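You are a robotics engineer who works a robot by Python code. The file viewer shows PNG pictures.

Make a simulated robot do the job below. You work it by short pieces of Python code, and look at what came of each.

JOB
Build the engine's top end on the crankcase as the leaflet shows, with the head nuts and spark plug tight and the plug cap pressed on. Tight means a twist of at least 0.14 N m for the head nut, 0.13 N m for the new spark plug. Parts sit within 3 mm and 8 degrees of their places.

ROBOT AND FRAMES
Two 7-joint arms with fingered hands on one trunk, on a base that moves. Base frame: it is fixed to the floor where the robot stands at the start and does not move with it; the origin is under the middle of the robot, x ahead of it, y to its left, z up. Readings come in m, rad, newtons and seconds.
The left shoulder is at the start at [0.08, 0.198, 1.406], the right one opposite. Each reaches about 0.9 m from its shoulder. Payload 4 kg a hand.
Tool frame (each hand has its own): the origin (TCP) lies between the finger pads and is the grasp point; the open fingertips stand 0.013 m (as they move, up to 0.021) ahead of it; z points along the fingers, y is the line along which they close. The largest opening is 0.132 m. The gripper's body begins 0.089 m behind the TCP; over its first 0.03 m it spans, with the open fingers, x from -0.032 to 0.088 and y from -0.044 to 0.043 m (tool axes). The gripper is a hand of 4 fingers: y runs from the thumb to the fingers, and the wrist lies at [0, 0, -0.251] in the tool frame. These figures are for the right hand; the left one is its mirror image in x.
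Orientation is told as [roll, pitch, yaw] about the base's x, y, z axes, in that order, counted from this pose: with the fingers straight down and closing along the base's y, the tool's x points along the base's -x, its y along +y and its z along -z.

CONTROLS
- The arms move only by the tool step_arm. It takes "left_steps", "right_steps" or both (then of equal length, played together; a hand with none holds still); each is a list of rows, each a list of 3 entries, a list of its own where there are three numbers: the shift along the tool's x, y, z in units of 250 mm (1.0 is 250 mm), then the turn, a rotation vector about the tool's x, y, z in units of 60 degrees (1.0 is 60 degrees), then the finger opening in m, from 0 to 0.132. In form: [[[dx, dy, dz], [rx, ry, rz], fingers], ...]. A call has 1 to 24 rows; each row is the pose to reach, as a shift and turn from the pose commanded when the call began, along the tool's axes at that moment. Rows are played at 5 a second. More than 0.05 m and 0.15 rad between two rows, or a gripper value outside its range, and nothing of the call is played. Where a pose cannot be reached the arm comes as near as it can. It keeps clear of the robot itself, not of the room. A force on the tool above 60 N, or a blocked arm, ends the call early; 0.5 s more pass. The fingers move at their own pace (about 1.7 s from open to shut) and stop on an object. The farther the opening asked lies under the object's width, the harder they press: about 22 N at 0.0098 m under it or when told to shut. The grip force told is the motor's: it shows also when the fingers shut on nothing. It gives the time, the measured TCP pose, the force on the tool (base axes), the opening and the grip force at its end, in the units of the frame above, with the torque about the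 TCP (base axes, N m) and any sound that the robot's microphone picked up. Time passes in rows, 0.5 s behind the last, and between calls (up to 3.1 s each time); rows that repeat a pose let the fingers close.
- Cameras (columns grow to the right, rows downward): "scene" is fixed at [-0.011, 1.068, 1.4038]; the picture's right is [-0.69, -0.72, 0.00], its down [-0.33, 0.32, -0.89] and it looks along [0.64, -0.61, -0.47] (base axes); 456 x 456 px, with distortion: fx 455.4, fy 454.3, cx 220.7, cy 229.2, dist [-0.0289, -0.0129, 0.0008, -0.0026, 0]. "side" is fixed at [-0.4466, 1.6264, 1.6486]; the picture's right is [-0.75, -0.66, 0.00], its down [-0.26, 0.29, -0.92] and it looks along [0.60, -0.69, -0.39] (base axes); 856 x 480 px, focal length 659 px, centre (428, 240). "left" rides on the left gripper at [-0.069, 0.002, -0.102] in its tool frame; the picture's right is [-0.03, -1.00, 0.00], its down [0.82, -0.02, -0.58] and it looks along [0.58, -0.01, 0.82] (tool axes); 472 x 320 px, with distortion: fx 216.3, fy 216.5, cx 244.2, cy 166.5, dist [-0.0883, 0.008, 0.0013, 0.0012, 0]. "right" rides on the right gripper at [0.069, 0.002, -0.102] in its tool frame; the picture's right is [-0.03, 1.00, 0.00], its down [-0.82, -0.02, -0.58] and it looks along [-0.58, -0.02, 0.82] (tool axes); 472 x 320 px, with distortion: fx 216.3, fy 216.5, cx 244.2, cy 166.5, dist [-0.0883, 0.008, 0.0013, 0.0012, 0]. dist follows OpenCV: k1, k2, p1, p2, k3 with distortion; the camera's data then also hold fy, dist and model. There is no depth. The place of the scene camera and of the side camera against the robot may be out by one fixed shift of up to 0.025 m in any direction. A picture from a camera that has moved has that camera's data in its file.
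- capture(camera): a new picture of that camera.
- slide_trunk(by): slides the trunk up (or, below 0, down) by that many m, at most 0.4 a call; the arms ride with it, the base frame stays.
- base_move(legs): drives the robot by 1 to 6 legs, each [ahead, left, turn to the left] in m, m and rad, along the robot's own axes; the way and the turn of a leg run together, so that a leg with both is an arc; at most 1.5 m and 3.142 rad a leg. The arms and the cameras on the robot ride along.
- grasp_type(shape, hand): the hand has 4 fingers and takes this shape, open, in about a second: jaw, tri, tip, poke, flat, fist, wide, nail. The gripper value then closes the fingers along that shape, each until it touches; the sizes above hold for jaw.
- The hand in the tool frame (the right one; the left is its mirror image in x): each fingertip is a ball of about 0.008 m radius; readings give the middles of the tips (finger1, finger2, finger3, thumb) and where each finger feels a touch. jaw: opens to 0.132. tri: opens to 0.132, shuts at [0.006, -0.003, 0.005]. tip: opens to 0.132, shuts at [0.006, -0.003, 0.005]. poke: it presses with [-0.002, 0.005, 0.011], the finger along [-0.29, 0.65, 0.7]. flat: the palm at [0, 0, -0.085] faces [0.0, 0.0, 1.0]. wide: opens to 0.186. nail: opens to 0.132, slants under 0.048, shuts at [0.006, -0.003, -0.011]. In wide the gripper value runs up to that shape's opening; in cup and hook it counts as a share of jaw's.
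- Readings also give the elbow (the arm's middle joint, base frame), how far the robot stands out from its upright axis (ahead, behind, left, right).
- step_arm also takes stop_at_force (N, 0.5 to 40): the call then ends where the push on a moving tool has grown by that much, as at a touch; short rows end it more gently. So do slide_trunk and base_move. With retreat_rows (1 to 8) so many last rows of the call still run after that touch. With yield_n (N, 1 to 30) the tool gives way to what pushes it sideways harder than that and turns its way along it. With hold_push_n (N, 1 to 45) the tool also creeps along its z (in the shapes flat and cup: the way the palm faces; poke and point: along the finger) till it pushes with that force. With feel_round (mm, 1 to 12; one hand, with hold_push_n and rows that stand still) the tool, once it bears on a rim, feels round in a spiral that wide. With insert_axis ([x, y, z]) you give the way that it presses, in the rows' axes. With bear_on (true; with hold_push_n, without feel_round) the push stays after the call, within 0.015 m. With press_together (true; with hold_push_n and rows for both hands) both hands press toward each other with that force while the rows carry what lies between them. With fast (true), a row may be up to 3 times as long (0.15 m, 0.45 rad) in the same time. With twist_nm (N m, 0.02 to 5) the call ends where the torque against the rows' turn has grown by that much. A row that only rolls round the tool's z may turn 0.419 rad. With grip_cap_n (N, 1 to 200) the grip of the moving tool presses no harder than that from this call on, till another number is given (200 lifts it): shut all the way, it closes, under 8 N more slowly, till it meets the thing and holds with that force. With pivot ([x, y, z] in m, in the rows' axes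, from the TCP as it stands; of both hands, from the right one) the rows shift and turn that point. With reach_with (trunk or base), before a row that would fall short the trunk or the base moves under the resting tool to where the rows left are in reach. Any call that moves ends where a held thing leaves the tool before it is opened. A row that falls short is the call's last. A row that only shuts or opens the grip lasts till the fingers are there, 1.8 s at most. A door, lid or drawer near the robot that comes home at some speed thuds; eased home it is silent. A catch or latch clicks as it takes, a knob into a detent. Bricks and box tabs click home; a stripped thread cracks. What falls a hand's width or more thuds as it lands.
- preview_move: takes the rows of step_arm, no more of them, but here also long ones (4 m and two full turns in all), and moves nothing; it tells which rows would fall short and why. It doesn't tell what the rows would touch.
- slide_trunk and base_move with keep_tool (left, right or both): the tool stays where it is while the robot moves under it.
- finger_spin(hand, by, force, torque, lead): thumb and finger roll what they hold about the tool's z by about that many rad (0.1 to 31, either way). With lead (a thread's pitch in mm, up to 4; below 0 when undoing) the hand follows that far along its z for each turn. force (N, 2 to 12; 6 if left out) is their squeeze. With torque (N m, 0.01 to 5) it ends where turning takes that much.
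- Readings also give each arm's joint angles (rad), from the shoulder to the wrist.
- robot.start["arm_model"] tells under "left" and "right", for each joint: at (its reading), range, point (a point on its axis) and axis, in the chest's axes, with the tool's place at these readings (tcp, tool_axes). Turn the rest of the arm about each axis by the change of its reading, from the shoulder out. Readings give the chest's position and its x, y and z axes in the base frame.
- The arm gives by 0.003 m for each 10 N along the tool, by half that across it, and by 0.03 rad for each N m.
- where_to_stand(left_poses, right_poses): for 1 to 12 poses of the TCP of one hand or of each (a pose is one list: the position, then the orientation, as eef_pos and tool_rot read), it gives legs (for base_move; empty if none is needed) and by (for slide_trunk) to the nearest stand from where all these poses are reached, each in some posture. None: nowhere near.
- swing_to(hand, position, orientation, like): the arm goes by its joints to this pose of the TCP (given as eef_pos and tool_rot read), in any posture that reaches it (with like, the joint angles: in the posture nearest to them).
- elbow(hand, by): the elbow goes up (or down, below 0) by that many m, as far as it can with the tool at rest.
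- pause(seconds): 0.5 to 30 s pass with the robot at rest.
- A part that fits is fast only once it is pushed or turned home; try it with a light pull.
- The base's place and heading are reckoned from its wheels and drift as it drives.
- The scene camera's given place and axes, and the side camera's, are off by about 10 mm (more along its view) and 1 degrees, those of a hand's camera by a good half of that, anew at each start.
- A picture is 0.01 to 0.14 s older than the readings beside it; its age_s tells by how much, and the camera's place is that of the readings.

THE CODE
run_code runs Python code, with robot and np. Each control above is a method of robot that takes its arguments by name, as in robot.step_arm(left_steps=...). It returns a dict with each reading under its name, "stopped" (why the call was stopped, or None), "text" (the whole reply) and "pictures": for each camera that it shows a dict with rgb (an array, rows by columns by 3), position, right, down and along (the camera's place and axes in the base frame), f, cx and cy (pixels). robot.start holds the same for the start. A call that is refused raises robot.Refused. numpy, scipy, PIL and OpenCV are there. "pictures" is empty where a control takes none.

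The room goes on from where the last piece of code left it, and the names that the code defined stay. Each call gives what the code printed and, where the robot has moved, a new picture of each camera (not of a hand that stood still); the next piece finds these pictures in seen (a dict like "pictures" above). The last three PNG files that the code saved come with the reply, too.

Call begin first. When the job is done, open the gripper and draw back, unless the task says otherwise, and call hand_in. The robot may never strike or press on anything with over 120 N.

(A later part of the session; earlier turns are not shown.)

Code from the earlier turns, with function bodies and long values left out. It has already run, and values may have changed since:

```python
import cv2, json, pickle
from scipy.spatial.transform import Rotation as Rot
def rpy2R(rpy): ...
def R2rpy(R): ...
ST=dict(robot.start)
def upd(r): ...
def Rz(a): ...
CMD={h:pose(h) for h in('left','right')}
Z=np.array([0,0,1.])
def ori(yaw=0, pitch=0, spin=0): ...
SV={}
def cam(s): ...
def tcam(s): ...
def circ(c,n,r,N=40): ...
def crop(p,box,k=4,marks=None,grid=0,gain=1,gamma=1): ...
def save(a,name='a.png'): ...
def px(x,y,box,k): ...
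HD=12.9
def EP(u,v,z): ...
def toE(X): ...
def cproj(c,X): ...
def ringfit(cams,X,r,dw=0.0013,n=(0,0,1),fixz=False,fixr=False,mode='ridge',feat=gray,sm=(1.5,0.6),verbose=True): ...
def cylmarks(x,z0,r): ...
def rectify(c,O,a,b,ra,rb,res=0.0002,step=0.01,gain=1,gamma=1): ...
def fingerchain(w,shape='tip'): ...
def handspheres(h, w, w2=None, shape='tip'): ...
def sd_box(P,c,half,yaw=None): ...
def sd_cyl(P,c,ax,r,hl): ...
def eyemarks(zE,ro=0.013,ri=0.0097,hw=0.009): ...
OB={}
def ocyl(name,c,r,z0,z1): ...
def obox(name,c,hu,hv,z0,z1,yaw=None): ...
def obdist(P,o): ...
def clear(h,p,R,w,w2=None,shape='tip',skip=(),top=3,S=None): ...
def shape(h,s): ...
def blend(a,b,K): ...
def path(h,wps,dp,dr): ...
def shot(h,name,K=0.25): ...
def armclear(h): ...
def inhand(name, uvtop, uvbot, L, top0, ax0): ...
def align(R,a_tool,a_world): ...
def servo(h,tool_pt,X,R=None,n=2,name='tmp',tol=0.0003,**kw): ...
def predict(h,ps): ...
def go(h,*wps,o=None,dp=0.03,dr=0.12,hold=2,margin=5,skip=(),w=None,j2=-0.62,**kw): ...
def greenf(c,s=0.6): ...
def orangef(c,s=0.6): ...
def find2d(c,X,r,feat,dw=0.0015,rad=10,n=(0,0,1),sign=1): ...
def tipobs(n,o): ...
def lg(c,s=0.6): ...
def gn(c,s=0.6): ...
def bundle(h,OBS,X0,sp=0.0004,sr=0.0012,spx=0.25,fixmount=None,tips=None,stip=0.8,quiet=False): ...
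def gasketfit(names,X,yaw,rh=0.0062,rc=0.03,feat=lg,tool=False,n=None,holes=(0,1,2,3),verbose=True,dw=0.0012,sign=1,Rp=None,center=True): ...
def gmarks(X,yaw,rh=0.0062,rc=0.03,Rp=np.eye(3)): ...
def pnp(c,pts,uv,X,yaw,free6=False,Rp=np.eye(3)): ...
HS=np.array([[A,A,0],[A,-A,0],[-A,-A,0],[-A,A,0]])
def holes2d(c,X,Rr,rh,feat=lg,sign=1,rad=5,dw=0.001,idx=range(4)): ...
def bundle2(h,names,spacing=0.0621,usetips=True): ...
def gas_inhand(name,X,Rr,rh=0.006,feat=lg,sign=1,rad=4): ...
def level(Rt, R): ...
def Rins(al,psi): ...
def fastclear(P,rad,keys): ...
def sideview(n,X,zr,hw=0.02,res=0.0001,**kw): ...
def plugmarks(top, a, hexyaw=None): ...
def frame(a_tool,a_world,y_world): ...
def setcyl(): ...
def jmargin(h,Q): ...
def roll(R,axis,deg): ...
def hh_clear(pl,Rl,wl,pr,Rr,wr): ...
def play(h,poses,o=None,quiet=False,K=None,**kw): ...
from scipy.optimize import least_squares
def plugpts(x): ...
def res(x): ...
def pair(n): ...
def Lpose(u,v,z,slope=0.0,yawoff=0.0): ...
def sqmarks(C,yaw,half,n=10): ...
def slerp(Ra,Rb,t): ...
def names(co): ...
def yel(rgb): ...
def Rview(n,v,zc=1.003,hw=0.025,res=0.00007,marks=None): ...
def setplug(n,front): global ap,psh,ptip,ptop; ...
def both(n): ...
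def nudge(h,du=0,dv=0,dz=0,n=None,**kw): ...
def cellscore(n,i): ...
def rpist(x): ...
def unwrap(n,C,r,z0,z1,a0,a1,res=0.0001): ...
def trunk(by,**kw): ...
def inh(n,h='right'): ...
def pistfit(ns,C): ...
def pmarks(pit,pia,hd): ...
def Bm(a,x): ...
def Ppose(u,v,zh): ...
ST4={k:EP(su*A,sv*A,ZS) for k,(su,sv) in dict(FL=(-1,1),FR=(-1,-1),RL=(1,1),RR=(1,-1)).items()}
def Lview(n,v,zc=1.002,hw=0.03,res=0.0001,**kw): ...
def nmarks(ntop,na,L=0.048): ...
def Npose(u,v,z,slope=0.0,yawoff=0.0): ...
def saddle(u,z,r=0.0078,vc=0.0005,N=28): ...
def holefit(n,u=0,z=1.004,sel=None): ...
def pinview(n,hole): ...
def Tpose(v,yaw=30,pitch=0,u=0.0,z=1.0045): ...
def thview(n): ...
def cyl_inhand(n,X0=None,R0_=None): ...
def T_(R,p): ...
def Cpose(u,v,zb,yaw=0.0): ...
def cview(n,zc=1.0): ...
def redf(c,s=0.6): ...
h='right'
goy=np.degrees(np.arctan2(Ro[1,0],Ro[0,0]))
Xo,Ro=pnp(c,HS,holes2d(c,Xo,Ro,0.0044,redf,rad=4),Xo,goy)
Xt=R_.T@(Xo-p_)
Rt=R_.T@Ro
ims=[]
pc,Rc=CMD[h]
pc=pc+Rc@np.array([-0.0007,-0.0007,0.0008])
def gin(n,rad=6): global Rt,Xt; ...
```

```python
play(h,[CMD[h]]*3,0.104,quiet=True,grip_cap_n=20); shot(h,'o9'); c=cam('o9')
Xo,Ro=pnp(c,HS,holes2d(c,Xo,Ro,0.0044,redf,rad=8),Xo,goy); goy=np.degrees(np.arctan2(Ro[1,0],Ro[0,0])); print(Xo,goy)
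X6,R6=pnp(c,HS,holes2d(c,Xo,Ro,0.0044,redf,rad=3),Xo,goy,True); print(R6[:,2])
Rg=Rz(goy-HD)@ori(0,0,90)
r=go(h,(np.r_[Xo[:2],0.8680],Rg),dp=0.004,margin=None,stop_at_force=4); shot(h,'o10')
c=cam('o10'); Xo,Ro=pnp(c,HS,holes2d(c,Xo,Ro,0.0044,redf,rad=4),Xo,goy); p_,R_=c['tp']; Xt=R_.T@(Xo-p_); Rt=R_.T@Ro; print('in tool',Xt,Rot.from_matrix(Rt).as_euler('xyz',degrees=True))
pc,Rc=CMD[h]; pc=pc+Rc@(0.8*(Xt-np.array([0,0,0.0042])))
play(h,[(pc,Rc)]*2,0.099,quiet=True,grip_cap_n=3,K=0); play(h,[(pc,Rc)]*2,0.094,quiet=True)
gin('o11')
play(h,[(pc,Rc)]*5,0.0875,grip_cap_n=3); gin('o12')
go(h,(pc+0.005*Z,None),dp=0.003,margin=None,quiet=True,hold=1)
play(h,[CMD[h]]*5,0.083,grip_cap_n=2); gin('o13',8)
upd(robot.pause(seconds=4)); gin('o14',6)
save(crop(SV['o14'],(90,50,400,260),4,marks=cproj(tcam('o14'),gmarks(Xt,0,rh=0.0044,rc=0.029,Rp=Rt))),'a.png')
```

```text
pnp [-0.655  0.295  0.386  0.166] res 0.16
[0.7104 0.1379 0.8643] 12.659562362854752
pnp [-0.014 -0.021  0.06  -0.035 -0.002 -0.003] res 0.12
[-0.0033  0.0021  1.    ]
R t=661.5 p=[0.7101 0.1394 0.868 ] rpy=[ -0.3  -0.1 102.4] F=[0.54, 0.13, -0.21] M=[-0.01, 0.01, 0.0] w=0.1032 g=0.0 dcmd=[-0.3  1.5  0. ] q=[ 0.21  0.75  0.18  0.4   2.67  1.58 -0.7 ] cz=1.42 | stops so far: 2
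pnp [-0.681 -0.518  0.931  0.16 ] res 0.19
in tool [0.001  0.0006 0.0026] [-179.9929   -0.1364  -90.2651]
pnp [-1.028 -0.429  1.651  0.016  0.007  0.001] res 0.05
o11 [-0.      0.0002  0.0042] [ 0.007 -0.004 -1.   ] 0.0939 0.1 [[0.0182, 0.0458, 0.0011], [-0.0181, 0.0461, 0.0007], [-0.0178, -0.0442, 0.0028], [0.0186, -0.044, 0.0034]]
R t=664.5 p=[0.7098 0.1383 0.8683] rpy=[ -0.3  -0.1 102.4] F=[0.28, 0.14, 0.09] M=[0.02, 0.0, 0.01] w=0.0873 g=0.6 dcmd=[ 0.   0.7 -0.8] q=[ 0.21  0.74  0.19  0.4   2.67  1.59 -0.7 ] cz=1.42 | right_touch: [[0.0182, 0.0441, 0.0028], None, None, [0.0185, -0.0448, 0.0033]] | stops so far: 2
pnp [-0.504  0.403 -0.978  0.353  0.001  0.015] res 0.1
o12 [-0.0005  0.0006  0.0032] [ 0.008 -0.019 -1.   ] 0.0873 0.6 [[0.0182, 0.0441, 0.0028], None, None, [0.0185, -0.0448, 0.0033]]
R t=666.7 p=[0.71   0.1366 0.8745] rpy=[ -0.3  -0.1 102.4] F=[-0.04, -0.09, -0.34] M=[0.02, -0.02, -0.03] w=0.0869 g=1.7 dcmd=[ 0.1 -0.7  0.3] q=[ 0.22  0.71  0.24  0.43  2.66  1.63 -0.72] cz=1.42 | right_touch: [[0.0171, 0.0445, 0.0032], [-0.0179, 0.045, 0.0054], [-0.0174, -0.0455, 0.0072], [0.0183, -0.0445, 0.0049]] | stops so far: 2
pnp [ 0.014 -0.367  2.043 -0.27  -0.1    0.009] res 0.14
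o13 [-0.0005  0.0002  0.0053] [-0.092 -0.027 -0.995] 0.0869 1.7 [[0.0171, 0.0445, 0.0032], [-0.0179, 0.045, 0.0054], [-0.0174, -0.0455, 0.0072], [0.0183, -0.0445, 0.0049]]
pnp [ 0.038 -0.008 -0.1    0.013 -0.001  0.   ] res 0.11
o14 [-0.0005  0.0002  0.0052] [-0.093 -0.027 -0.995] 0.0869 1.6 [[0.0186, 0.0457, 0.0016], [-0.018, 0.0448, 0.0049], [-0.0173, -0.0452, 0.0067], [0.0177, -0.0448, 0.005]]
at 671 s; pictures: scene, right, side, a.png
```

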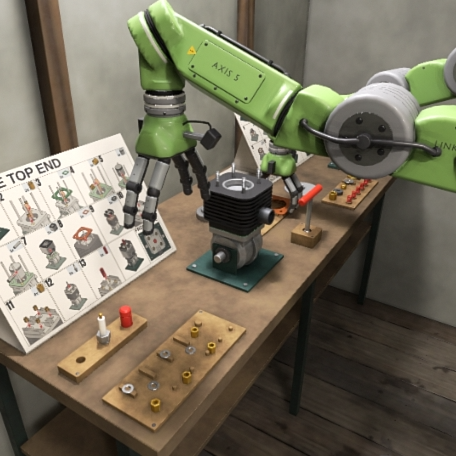

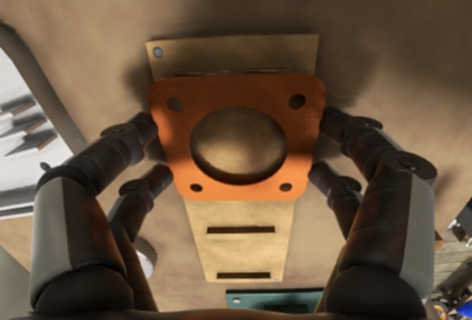

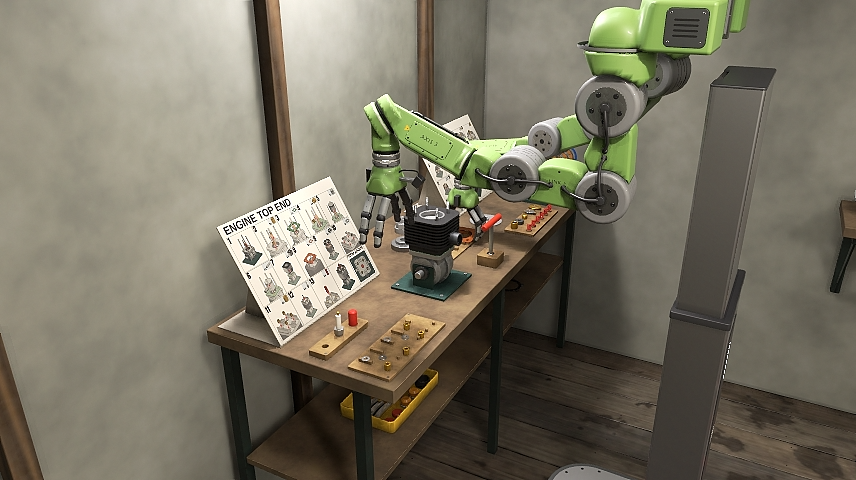

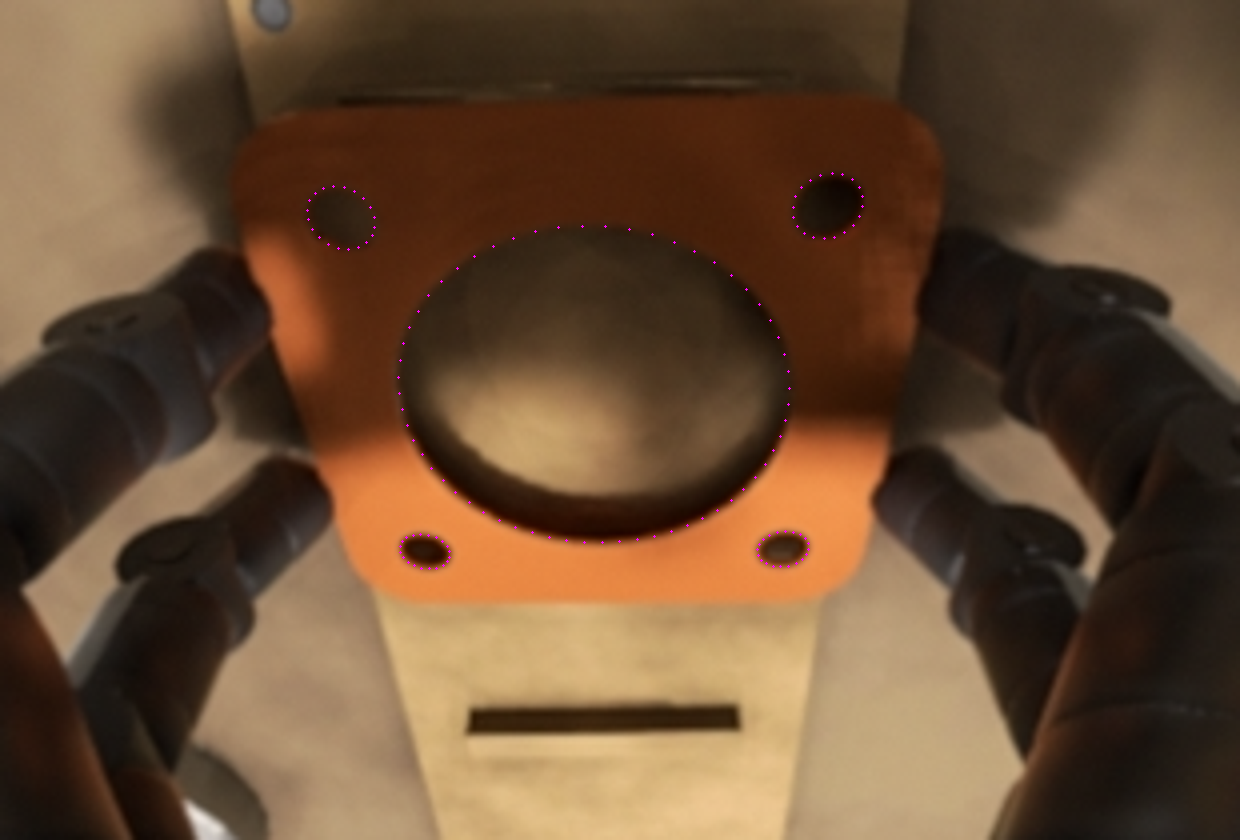

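```python
r=nudge(h,dz=-0.0062,n=6,stop_at_force=4,K=0); print(r['stopped']); gin('o15',8)
play(h,[CMD[h]]*8,0.083,grip_cap_n=3); gin('o16',6)
upd(robot.pause(seconds=3)); gin('o17',6)
```

```text
R t=672.5 p=[0.7103 0.1356 0.868 ] rpy=[ -0.3  -0.1 102.4] F=[0.35, -0.13, -0.05] M=[0.01, 0.0, 0.01] w=0.0868 g=1.9 dcmd=[ 0.3 -1.9 -0.1] q=[ 0.22  0.75  0.19  0.4   2.67  1.59 -0.7 ] cz=1.42 | right_touch: [[0.0185, 0.0448, 0.0024], [-0.02, 0.0465, 0.0015], [-0.0184, -0.0444, 0.0048], [0.0182, -0.0456, 0.0045]] | stops so far: 2
None
pnp [-0.187  0.28  -1.741  0.304  0.1    0.009] res 0.15
o15 [-0.0007  0.0005  0.0034] [ 0.007 -0.036 -0.999] 0.0868 1.9 [[0.0185, 0.0448, 0.0024], [-0.02, 0.0465, 0.0015], [-0.0184, -0.0444, 0.0048], [0.0182, -0.0456, 0.0045]]
R t=674.6 p=[0.7102 0.1356 0.8678] rpy=[ -0.3  -0.1 102.4] F=[-0.01, -0.09, -0.26] M=[0.01, 0.02, 0.03] w=0.0809 g=0.2 dcmd=[ 0.  -1.3 -0.5] q=[ 0.22  0.75  0.19  0.4   2.67  1.59 -0.7 ] cz=1.42 | right_touch: [[0.0175, 0.0476, -0.0093], None, [-0.0182, -0.041, 0.0055], [0.019, -0.0413, 0.0044]] | stops so far: 2
pnp [ 0.325  2.647 -5.167  0.022  0.009  0.149] res 0.21
o16 [-0.0003  0.0031 -0.0017] [ 0.014 -0.184 -0.983] 0.0809 0.2 [[0.0175, 0.0476, -0.0093], None, [-0.0182, -0.041, 0.0055], [0.019, -0.0413, 0.0044]]
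pnp [-0.009 -0.114  0.431  0.112  0.002 -0.008] res 0.16
o17 [-0.0003  0.003  -0.0013] [ 0.017 -0.177 -0.984] 0.0823 0.5 [[0.0177, 0.0465, -0.0049], None, None, [0.0192, -0.0424, 0.0063]]
at 678 s; pictures: scene, right, side
```

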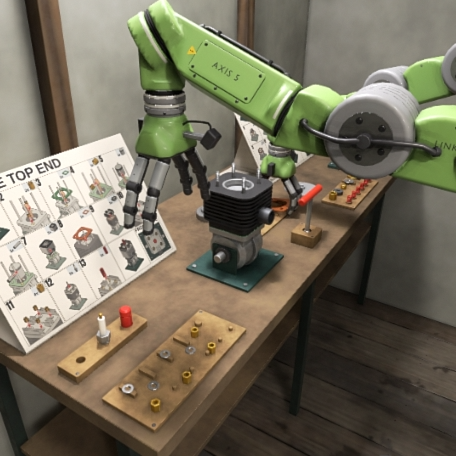

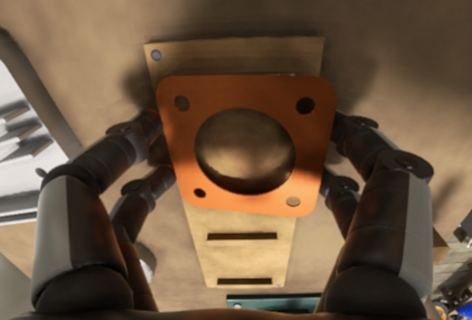

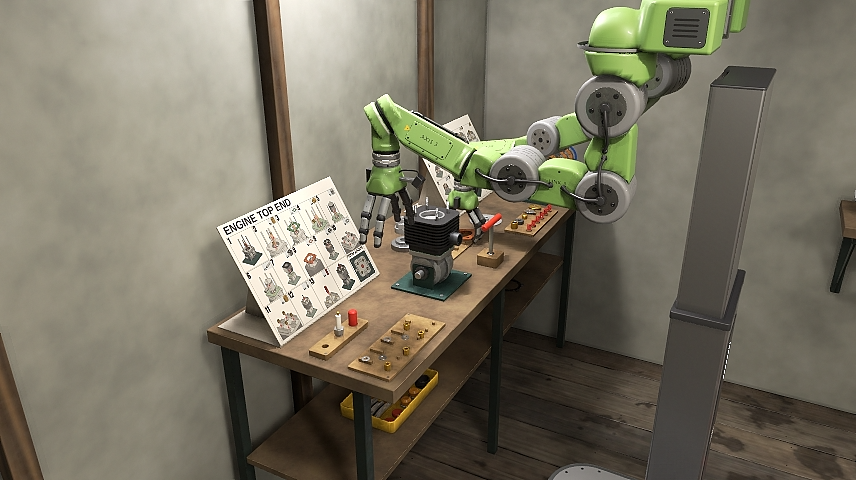

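```python
for o in (0.0865,0.090,0.094,0.098,0.106): play(h,[CMD[h]]*2,o,quiet=True,grip_cap_n=4)
go(h,(CMD[h][0]+Z*0.035,None),dp=0.008,margin=None,quiet=True)
shot(h,'o18'); c=cam('o18')
Xo,Ro=pnp(c,HS,holes2d(c,Xo,Ro,0.0044,redf,rad=8),Xo,goy); goy=np.degrees(np.arctan2(Ro[1,0],Ro[0,0])); print(Xo,goy)
shape(h,'nail'); play(h,[CMD[h]]*4,0.036,grip_cap_n=5); print(ST['right_fingertips'])
Rg=Rz(goy-HD)@ori(0,0,90); PB=Xo-Ro[:,0]*0.033
go(h,(np.r_[PB[:2],0.885],Rg),dp=0.008,margin=None)
shot(h,'o19'); shot('left','o19L')
save(crop(SV['o19'],(90,20,400,260),4),'a.png')
```

```text
pnp [ 0.919 -0.95  -1.007 -0.653] res 0.14
[0.7106 0.1365 0.8642] 12.006984988699857
R t=686.8 p=[0.7085 0.1359 0.9033] rpy=[ -0.3  -0.1 102.4] F=[-0.15, 0.04, 0.05] M=[-0.01, -0.04, 0.0] w=0.0355 g=0.0 dcmd=[-1.  -0.6 -0.2] q=[ 0.22  0.62  0.37  0.48  2.6   1.76 -0.78] cz=1.42 | stops so far: 2
[[0.018, 0.0252, -0.0115], [-0.0184, 0.0263, -0.0106], [-0.0188, -0.026, -0.0113], [0.0178, -0.0264, -0.0102]]
R t=688.5 p=[0.6771 0.13   0.8842] rpy=[ -0.3   0.1 102.4] F=[0.31, 0.18, 0.3] M=[0.0, 0.02, -0.03] w=0.0355 g=0.0 dcmd=[-1.2  0.4 -0.8] q=[ 0.23  0.43  0.49  0.59  2.58  1.81 -0.81] cz=1.42 | stops so far: 2
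at 688 s; pictures: scene, right, side, a.png
```

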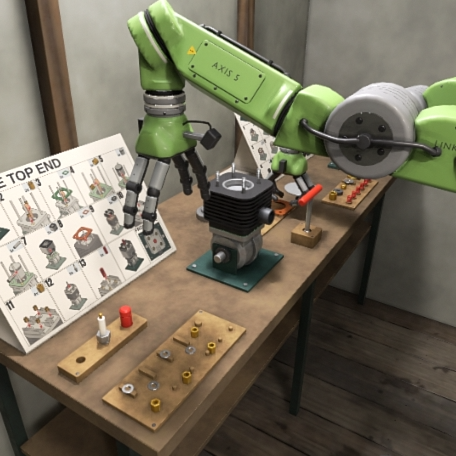

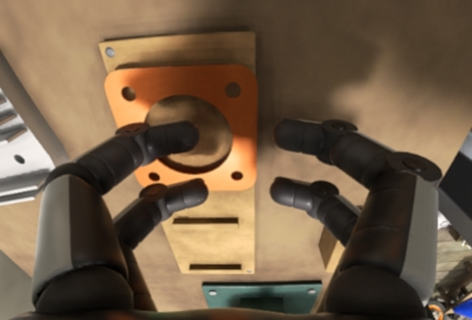

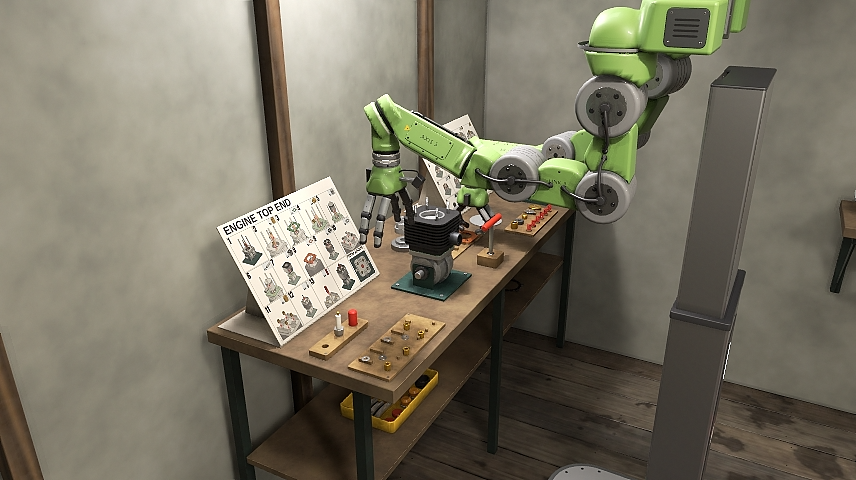

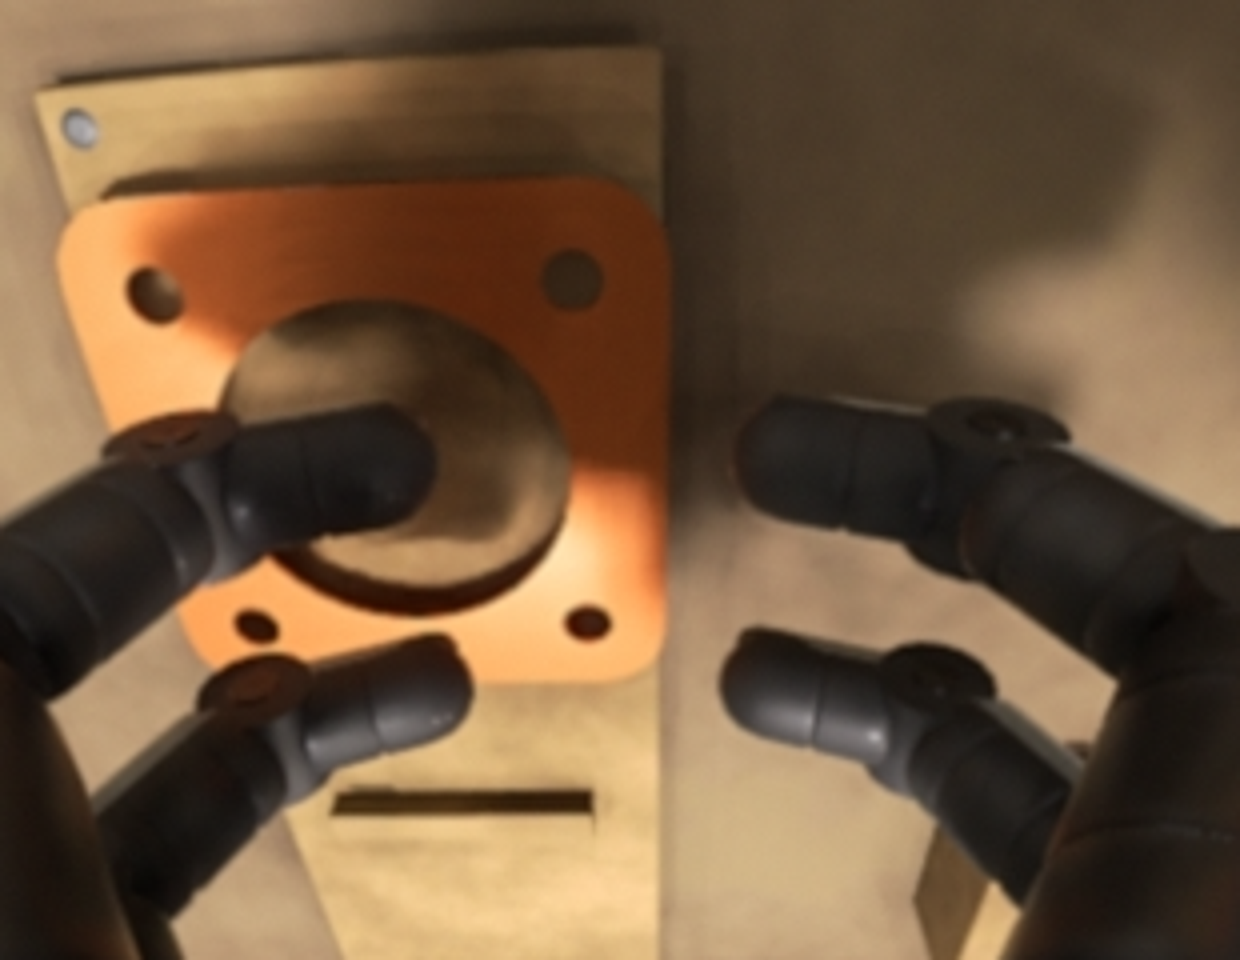

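```python
r=go(h,(np.r_[PB[:2],0.868],Rg),dp=0.004,margin=None,stop_at_force=2.5,quiet=True)
servo(h,np.zeros(3),np.r_[PB[:2],0.8603],Rg,n=3,name='o20',stop_at_force=2.5)
pc,Rc=CMD[h]
play(h,[(pc,Rc)]*8,0.008,grip_cap_n=5); print(ST['right_fingertips'])
shot(h,'o21'); c=cam('o21'); p_,R_=c['tp']; Xt=R_.T@(Xo-p_); Rt=R_.T@Ro; print(Xt)
go(h,(pc+0.010*Z,None),dp=0.003,margin=None,hold=4); shot(h,'o22')
save(np.hstack([crop(SV[n],(60,40,330,250),3,marks=cproj(tcam(n),gmarks(Xt,0,rh=0.0044,rc=0.029,Rp=Rt))) for n in ('o21','o22')]),'a.png')
```

```text
servo err est [-0.3  0.8 -0. ] meas [-0.7  1.7 -0.1] F [0.8, 0.1, -0.5]
R t=695.6 p=[0.6772 0.1305 0.8594] rpy=[ -0.1  -0.1 102. ] F=[0.07, -0.12, 0.72] M=[0.05, 0.06, -0.01] w=0.0187 g=4.7 dcmd=[-0.8  0.  -0.9] q=[ 0.23  0.49  0.38  0.55  2.62  1.7  -0.76] cz=1.42 | right_touch: [[0.0138, 0.0087, -0.0043], [-0.0191, 0.0123, -0.0049], [-0.0219, -0.013, -0.005], [0.0222, -0.0174, -0.0049]] | stops so far: 2
[[0.0181, 0.0145, -0.012], [-0.0182, 0.016, -0.0111], [-0.0181, -0.0161, -0.011], [0.0177, -0.021, -0.0109]]
[ 0.0012 -0.033  -0.0037]
R t=697.3 p=[0.6767 0.1281 0.8696] rpy=[ -0.1   0.  102. ] F=[-0.09, -0.26, -0.47] M=[-0.06, 0.04, 0.01] w=0.019 g=4.9 dcmd=[-1.3 -2.4 -0.7] q=[ 0.23  0.47  0.42  0.56  2.6   1.75 -0.78] cz=1.42 | right_touch: [[0.0133, 0.009, -0.0031], [-0.0186, 0.012, -0.0044], [-0.0214, -0.0132, -0.0037], [0.022, -0.0184, -0.0046]] | stops so far: 2
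at 697 s; pictures: scene, right, side, a.png
```

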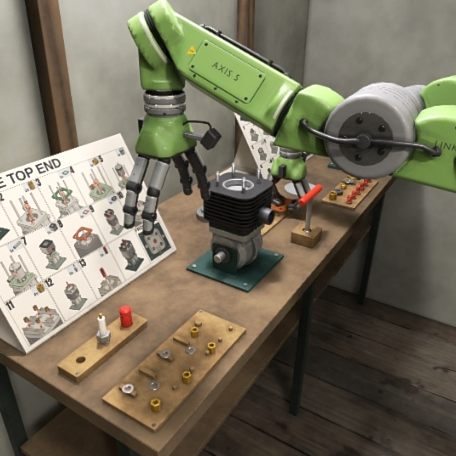

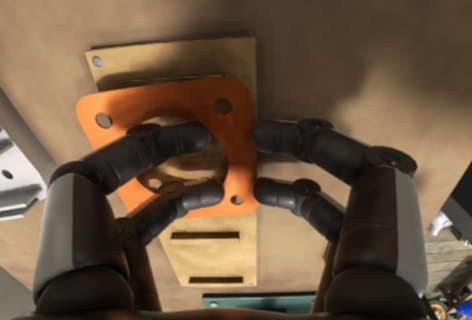

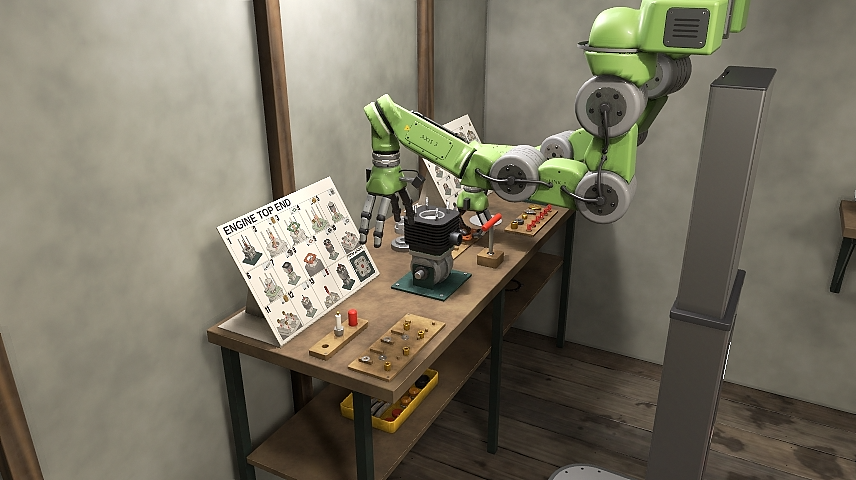

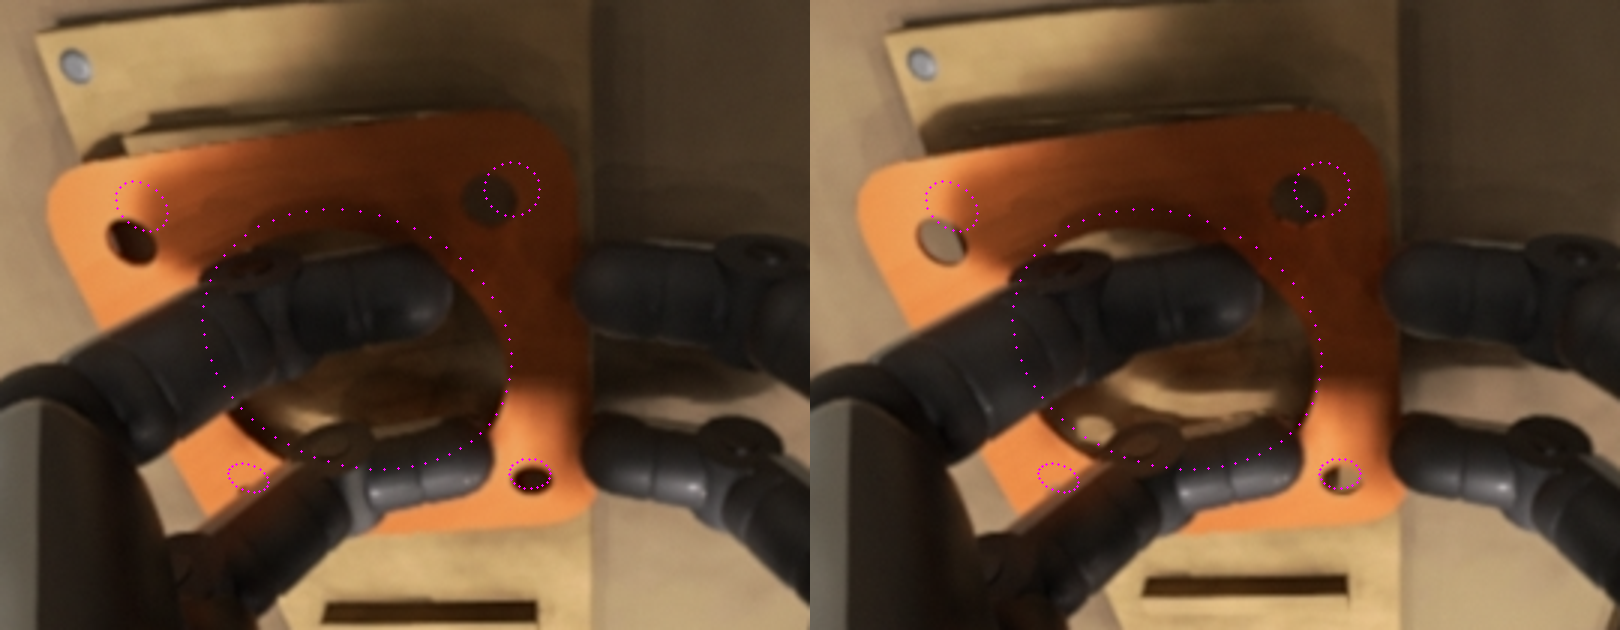

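```python
c=tcam('o22'); bx=(60,40,330,250)
uv0=np.array([px(*a,bx,3) for a in((131,243),(489,201),(531,479))])
pr_=cproj(c,Xt+HS@Rt.T); idx=[int(np.argmin(np.linalg.norm(pr_-q,axis=1))) for q in uv0]; print(idx)
def fit3(c,uv,X0,R0_,w=0.15):
    un=lambda y:(X0+y[:3]/1000,R0_@Rot.from_rotvec(np.radians(y[3:])).as_matrix())
    s=least_squares(lambda y:np.r_[(cproj(c,un(y)[0]+HS[idx]@un(y)[1].T)-uv).ravel(),w*y[3:5]],np.zeros(6)); print('d',s.x.round(2),'res',np.abs(s.fun).max().round(2)); return un(s.x)
Xt,Rt=fit3(c,uv0,Xt,Rt)
def gin3(n,rad=2,w=0.05,take=True):
    global Xt,Rt
    if take: shot(h,n)
    c=tcam(n); uv=np.array([find2d(c,Xt+Rt@HS[i],0.0044,redf,0.001,rad,n=Rt[:,2])[0] for i in idx])
    Xt,Rt=fit3(c,uv,Xt,Rt,w); print(n,Xt.round(4),Rt[:,2].round(3),ST['right_gripper_width'],ST['right_grip_force'])
gin3('o22',take=False)
upd(robot.pause(seconds=8)); gin3('o23')
def omarks(Xt,Rt): return np.vstack([gmarks(Xt,0,rh=0.0044,rc=0.029,Rp=Rt),Xt+sqmarks([0,0,0],0,0.0455,14)@Rt.T])
save(crop(SV['o23'],bx,5,marks=cproj(c,omarks(Xt,Rt))),'a.png')
```

```text
[1, 2, 3]
d [-3.86 -1.72 -0.41  0.05 -1.08  3.76] res 0.16
d [-0.04 -0.02  0.    1.16 -0.09  0.25] res 0.06
o22 [-0.0027 -0.0348 -0.0041] [ 0.021  0.018 -1.   ] 0.019 4.9
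d [-0.02  0.04 -0.01  0.2  -0.32 -0.08] res 0.02
o23 [-0.0027 -0.0347 -0.0041] [ 0.025  0.024 -0.999] 0.019 5.0
at 705 s; pictures: scene, side, a.png
```

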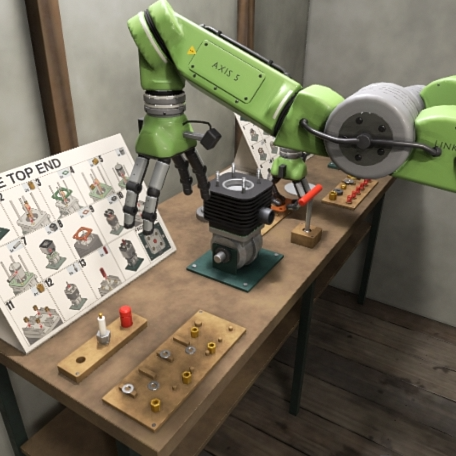

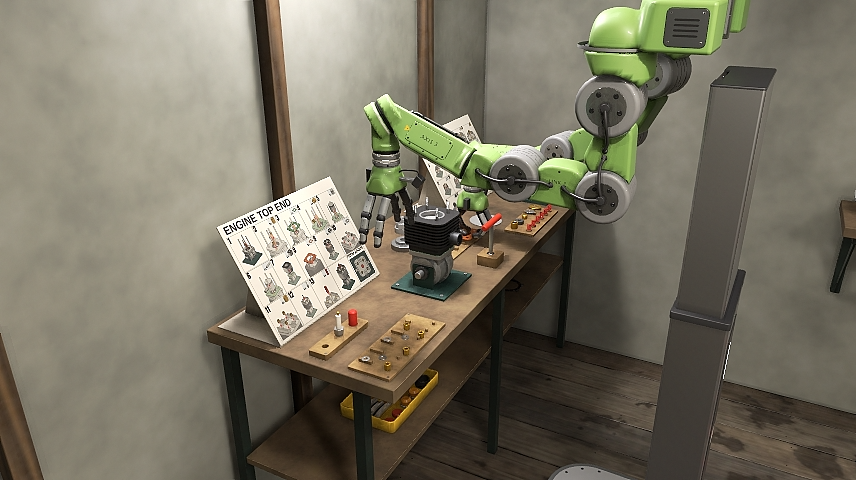

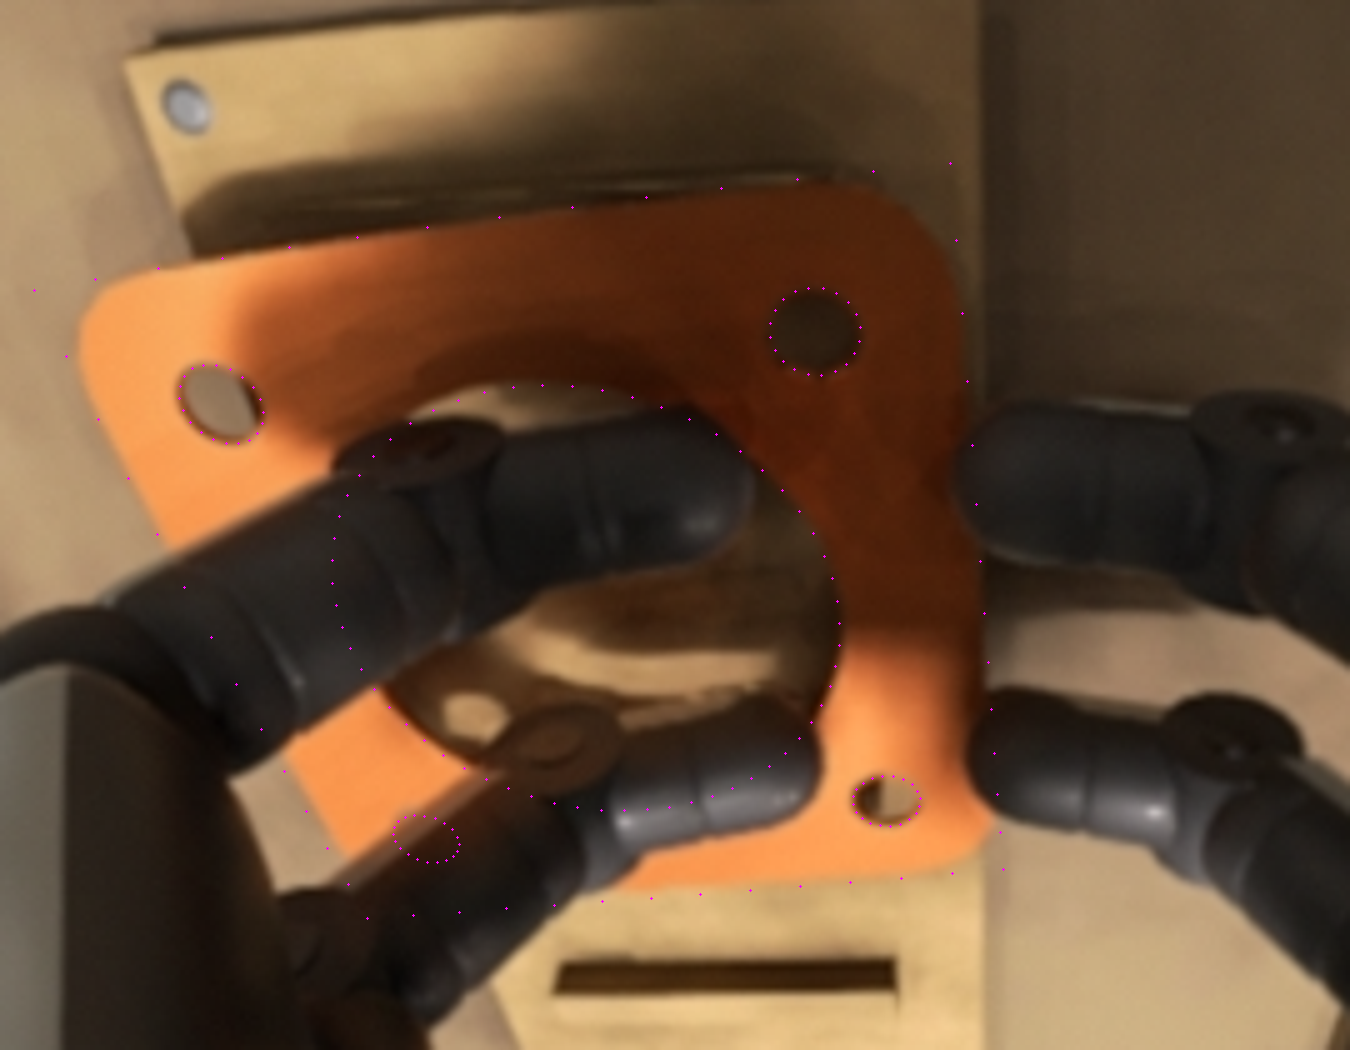

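```python
OB.pop('orange')
Rl_=level(Rt,CMD[h][1]); print(np.degrees(R2rpy(Rl_)))
for z in (1.085,1.075,1.07,1.065,1.06,1.05): print(z,clear(h,EP(0,0,z)-Rl_@Xt,Rl_,0.02,shape='nail',top=4))
pc,Rc=CMD[h]
r=go(h,(pc+Z*0.05,Rc),(pc*[1,1,0]+Z*1.1,Rl_),(EP(0,0,1.105)-Rl_@Xt,Rl_),dp=0.02,margin=8)
gin3('o24',rad=3)
Rl_=level(Rt,CMD[h][1]); servo(h,Xt,EP(0,0,1.085),Rl_,n=3,name='o25')
def oview(n):
    c=cam(n); mk=np.concatenate([cproj(c,circ(ST4[k],Z,.0032,12)) for k in ST4]+[cproj(tcam(n),gmarks(Xt,0,rh=0.0044,rc=0.029,Rp=Rt))])
    save(crop(SV[n],bx,5,marks=mk,gamma=0.75),'a.png')
oview('o25')
```

```text
[ 1.3636  1.4042 98.9101]
1.085 [(11.9, 'FR'), (14.1, 'FL'), (22.0, 'RL'), (22.3, 'RR')]
1.075 [(6.4, 'FR'), (9.7, 'FL'), (17.5, 'RL'), (17.5, 'RR')]
1.07 [(5.7, 'FR'), (9.4, 'FL'), (15.3, 'RR'), (15.6, 'RL')]
1.065 [(5.7, 'FR'), (9.4, 'FL'), (13.2, 'RR'), (13.7, 'RL')]
1.06 [(5.7, 'FR'), (9.4, 'FL'), (11.1, 'RR'), (11.4, 'cyl')]
1.05 [(1.4, 'cyl'), (5.7, 'FR'), (7.1, 'RR'), (8.9, 'RL')]
  pred q [-0.39  0.19  1.2   0.6   1.94  2.74 -0.75] err 0.0
R t=712.4 p=[0.5535 0.4132 1.1012] rpy=[ 1.4  1.4 99.1] F=[-0.17, 0.43, -0.55] M=[0.01, 0.04, 0.01] w=0.0184 g=5.5 dcmd=[-2.  -0.5 -0.6] q=[-0.39  0.18  1.19  0.63  1.95  2.74 -0.75] cz=1.4253 | right_touch: [[0.0143, 0.0091, -0.0032], [-0.0187, 0.0109, -0.004], [-0.0225, -0.0124, -0.0047], [0.022, -0.0184, -0.0052]] | stops so far: 2
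d [ -1.56  -2.26  -0.62  11.5  -13.16  -4.09] res 0.83
o24 [-0.0043 -0.037  -0.0047] [ 0.228  0.242 -0.943] 0.0184 5.5
servo err est [-0.2 -0.4  0.2] meas [-0.4 -0.9  0.5] F [0.6, -0.3, 1.5]
at 715 s; pictures: scene, right, side, a.png
```

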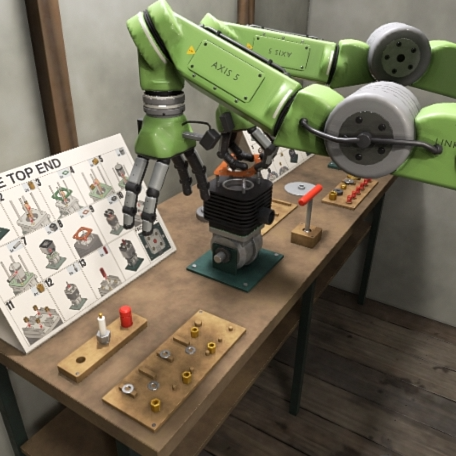

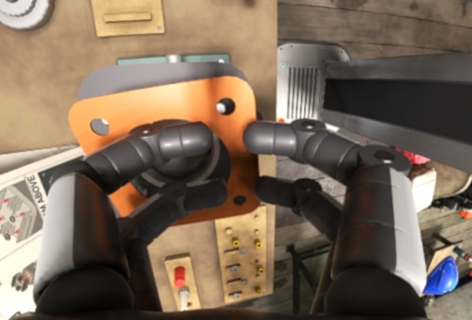

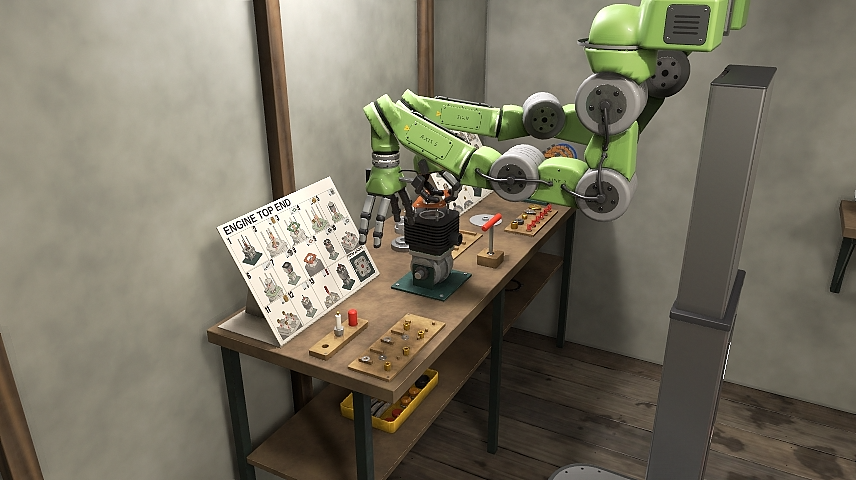

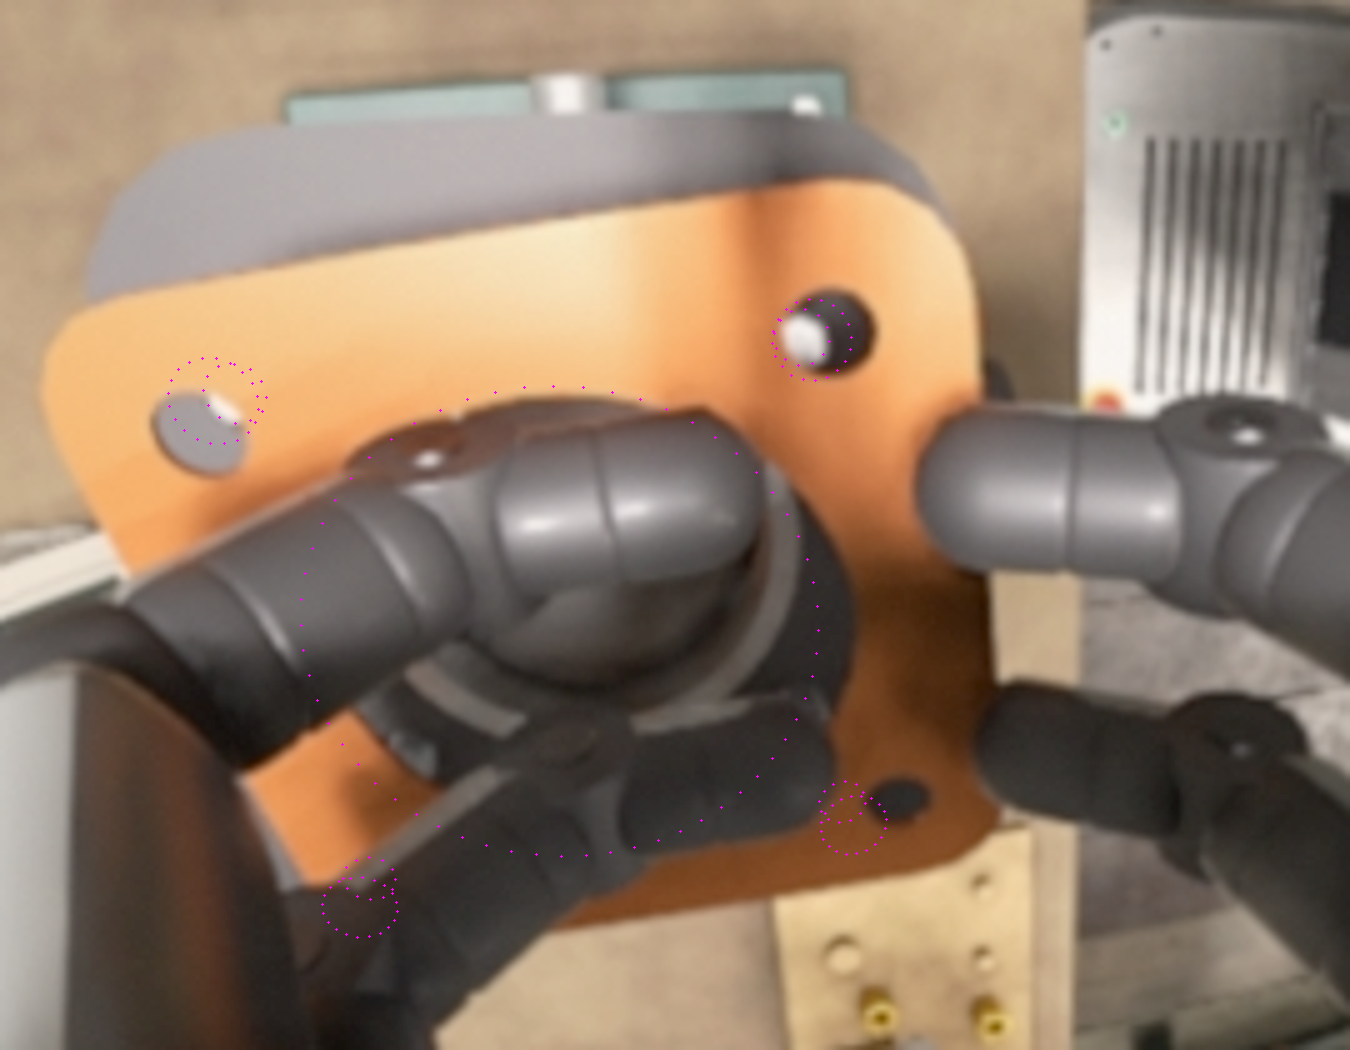

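```python
print(ST['right_touch'],ST['right_fingertips'])
pc,Rc=CMD[h]
r=play(h,[(pc+Z*s,Rc) for s in (0.003,0.007,0.012,0.018,0.025,0.025)],quiet=True)
Xt=np.array([-0.0027,-0.0347,-0.0041]); Rl_=rpy2R(np.radians([1.36,1.40,98.91])); Rt=Rl_.T@Rz(HD)
r=go(h,(EP(0,0,1.105)-Rl_@Xt,Rl_),dp=0.01,dr=0.05,margin=8)
shot(h,'o26'); print(ST['right_fingertips'])
save(crop(SV['o26'],bx,5,marks=cproj(tcam('o26'),omarks(Xt,Rt)),gamma=0.75),'a.png')
```

```text
[None, [-0.0161, 0.0137, -0.0018], [-0.0214, -0.0099, -0.0054], [0.0222, -0.015, -0.006]] [[0.018, 0.011, -0.0132], [-0.0184, 0.0171, -0.0096], [-0.0184, -0.014, -0.0125], [0.018, -0.019, -0.0119]]
R t=718.5 p=[0.5554 0.411  1.1011] rpy=[ 1.5  1.8 98.9] F=[-0.69, -0.01, -0.57] M=[0.02, 0.02, -0.03] w=0.0176 g=5.4 dcmd=[-0.2 -2.7 -0.7] q=[-0.39  0.18  1.2   0.61  1.95  2.73 -0.75] cz=1.4258 | right_touch: [None, [-0.0211, 0.0119, -0.0041], [-0.0225, -0.0106, -0.0052], [0.0222, -0.0154, -0.0045]] | stops so far: 2
[[0.018, 0.011, -0.0132], [-0.0183, 0.0163, -0.0097], [-0.0179, -0.0154, -0.0112], [0.0174, -0.0203, -0.0118]]
at 719 s; pictures: scene, right, side, a.png
```

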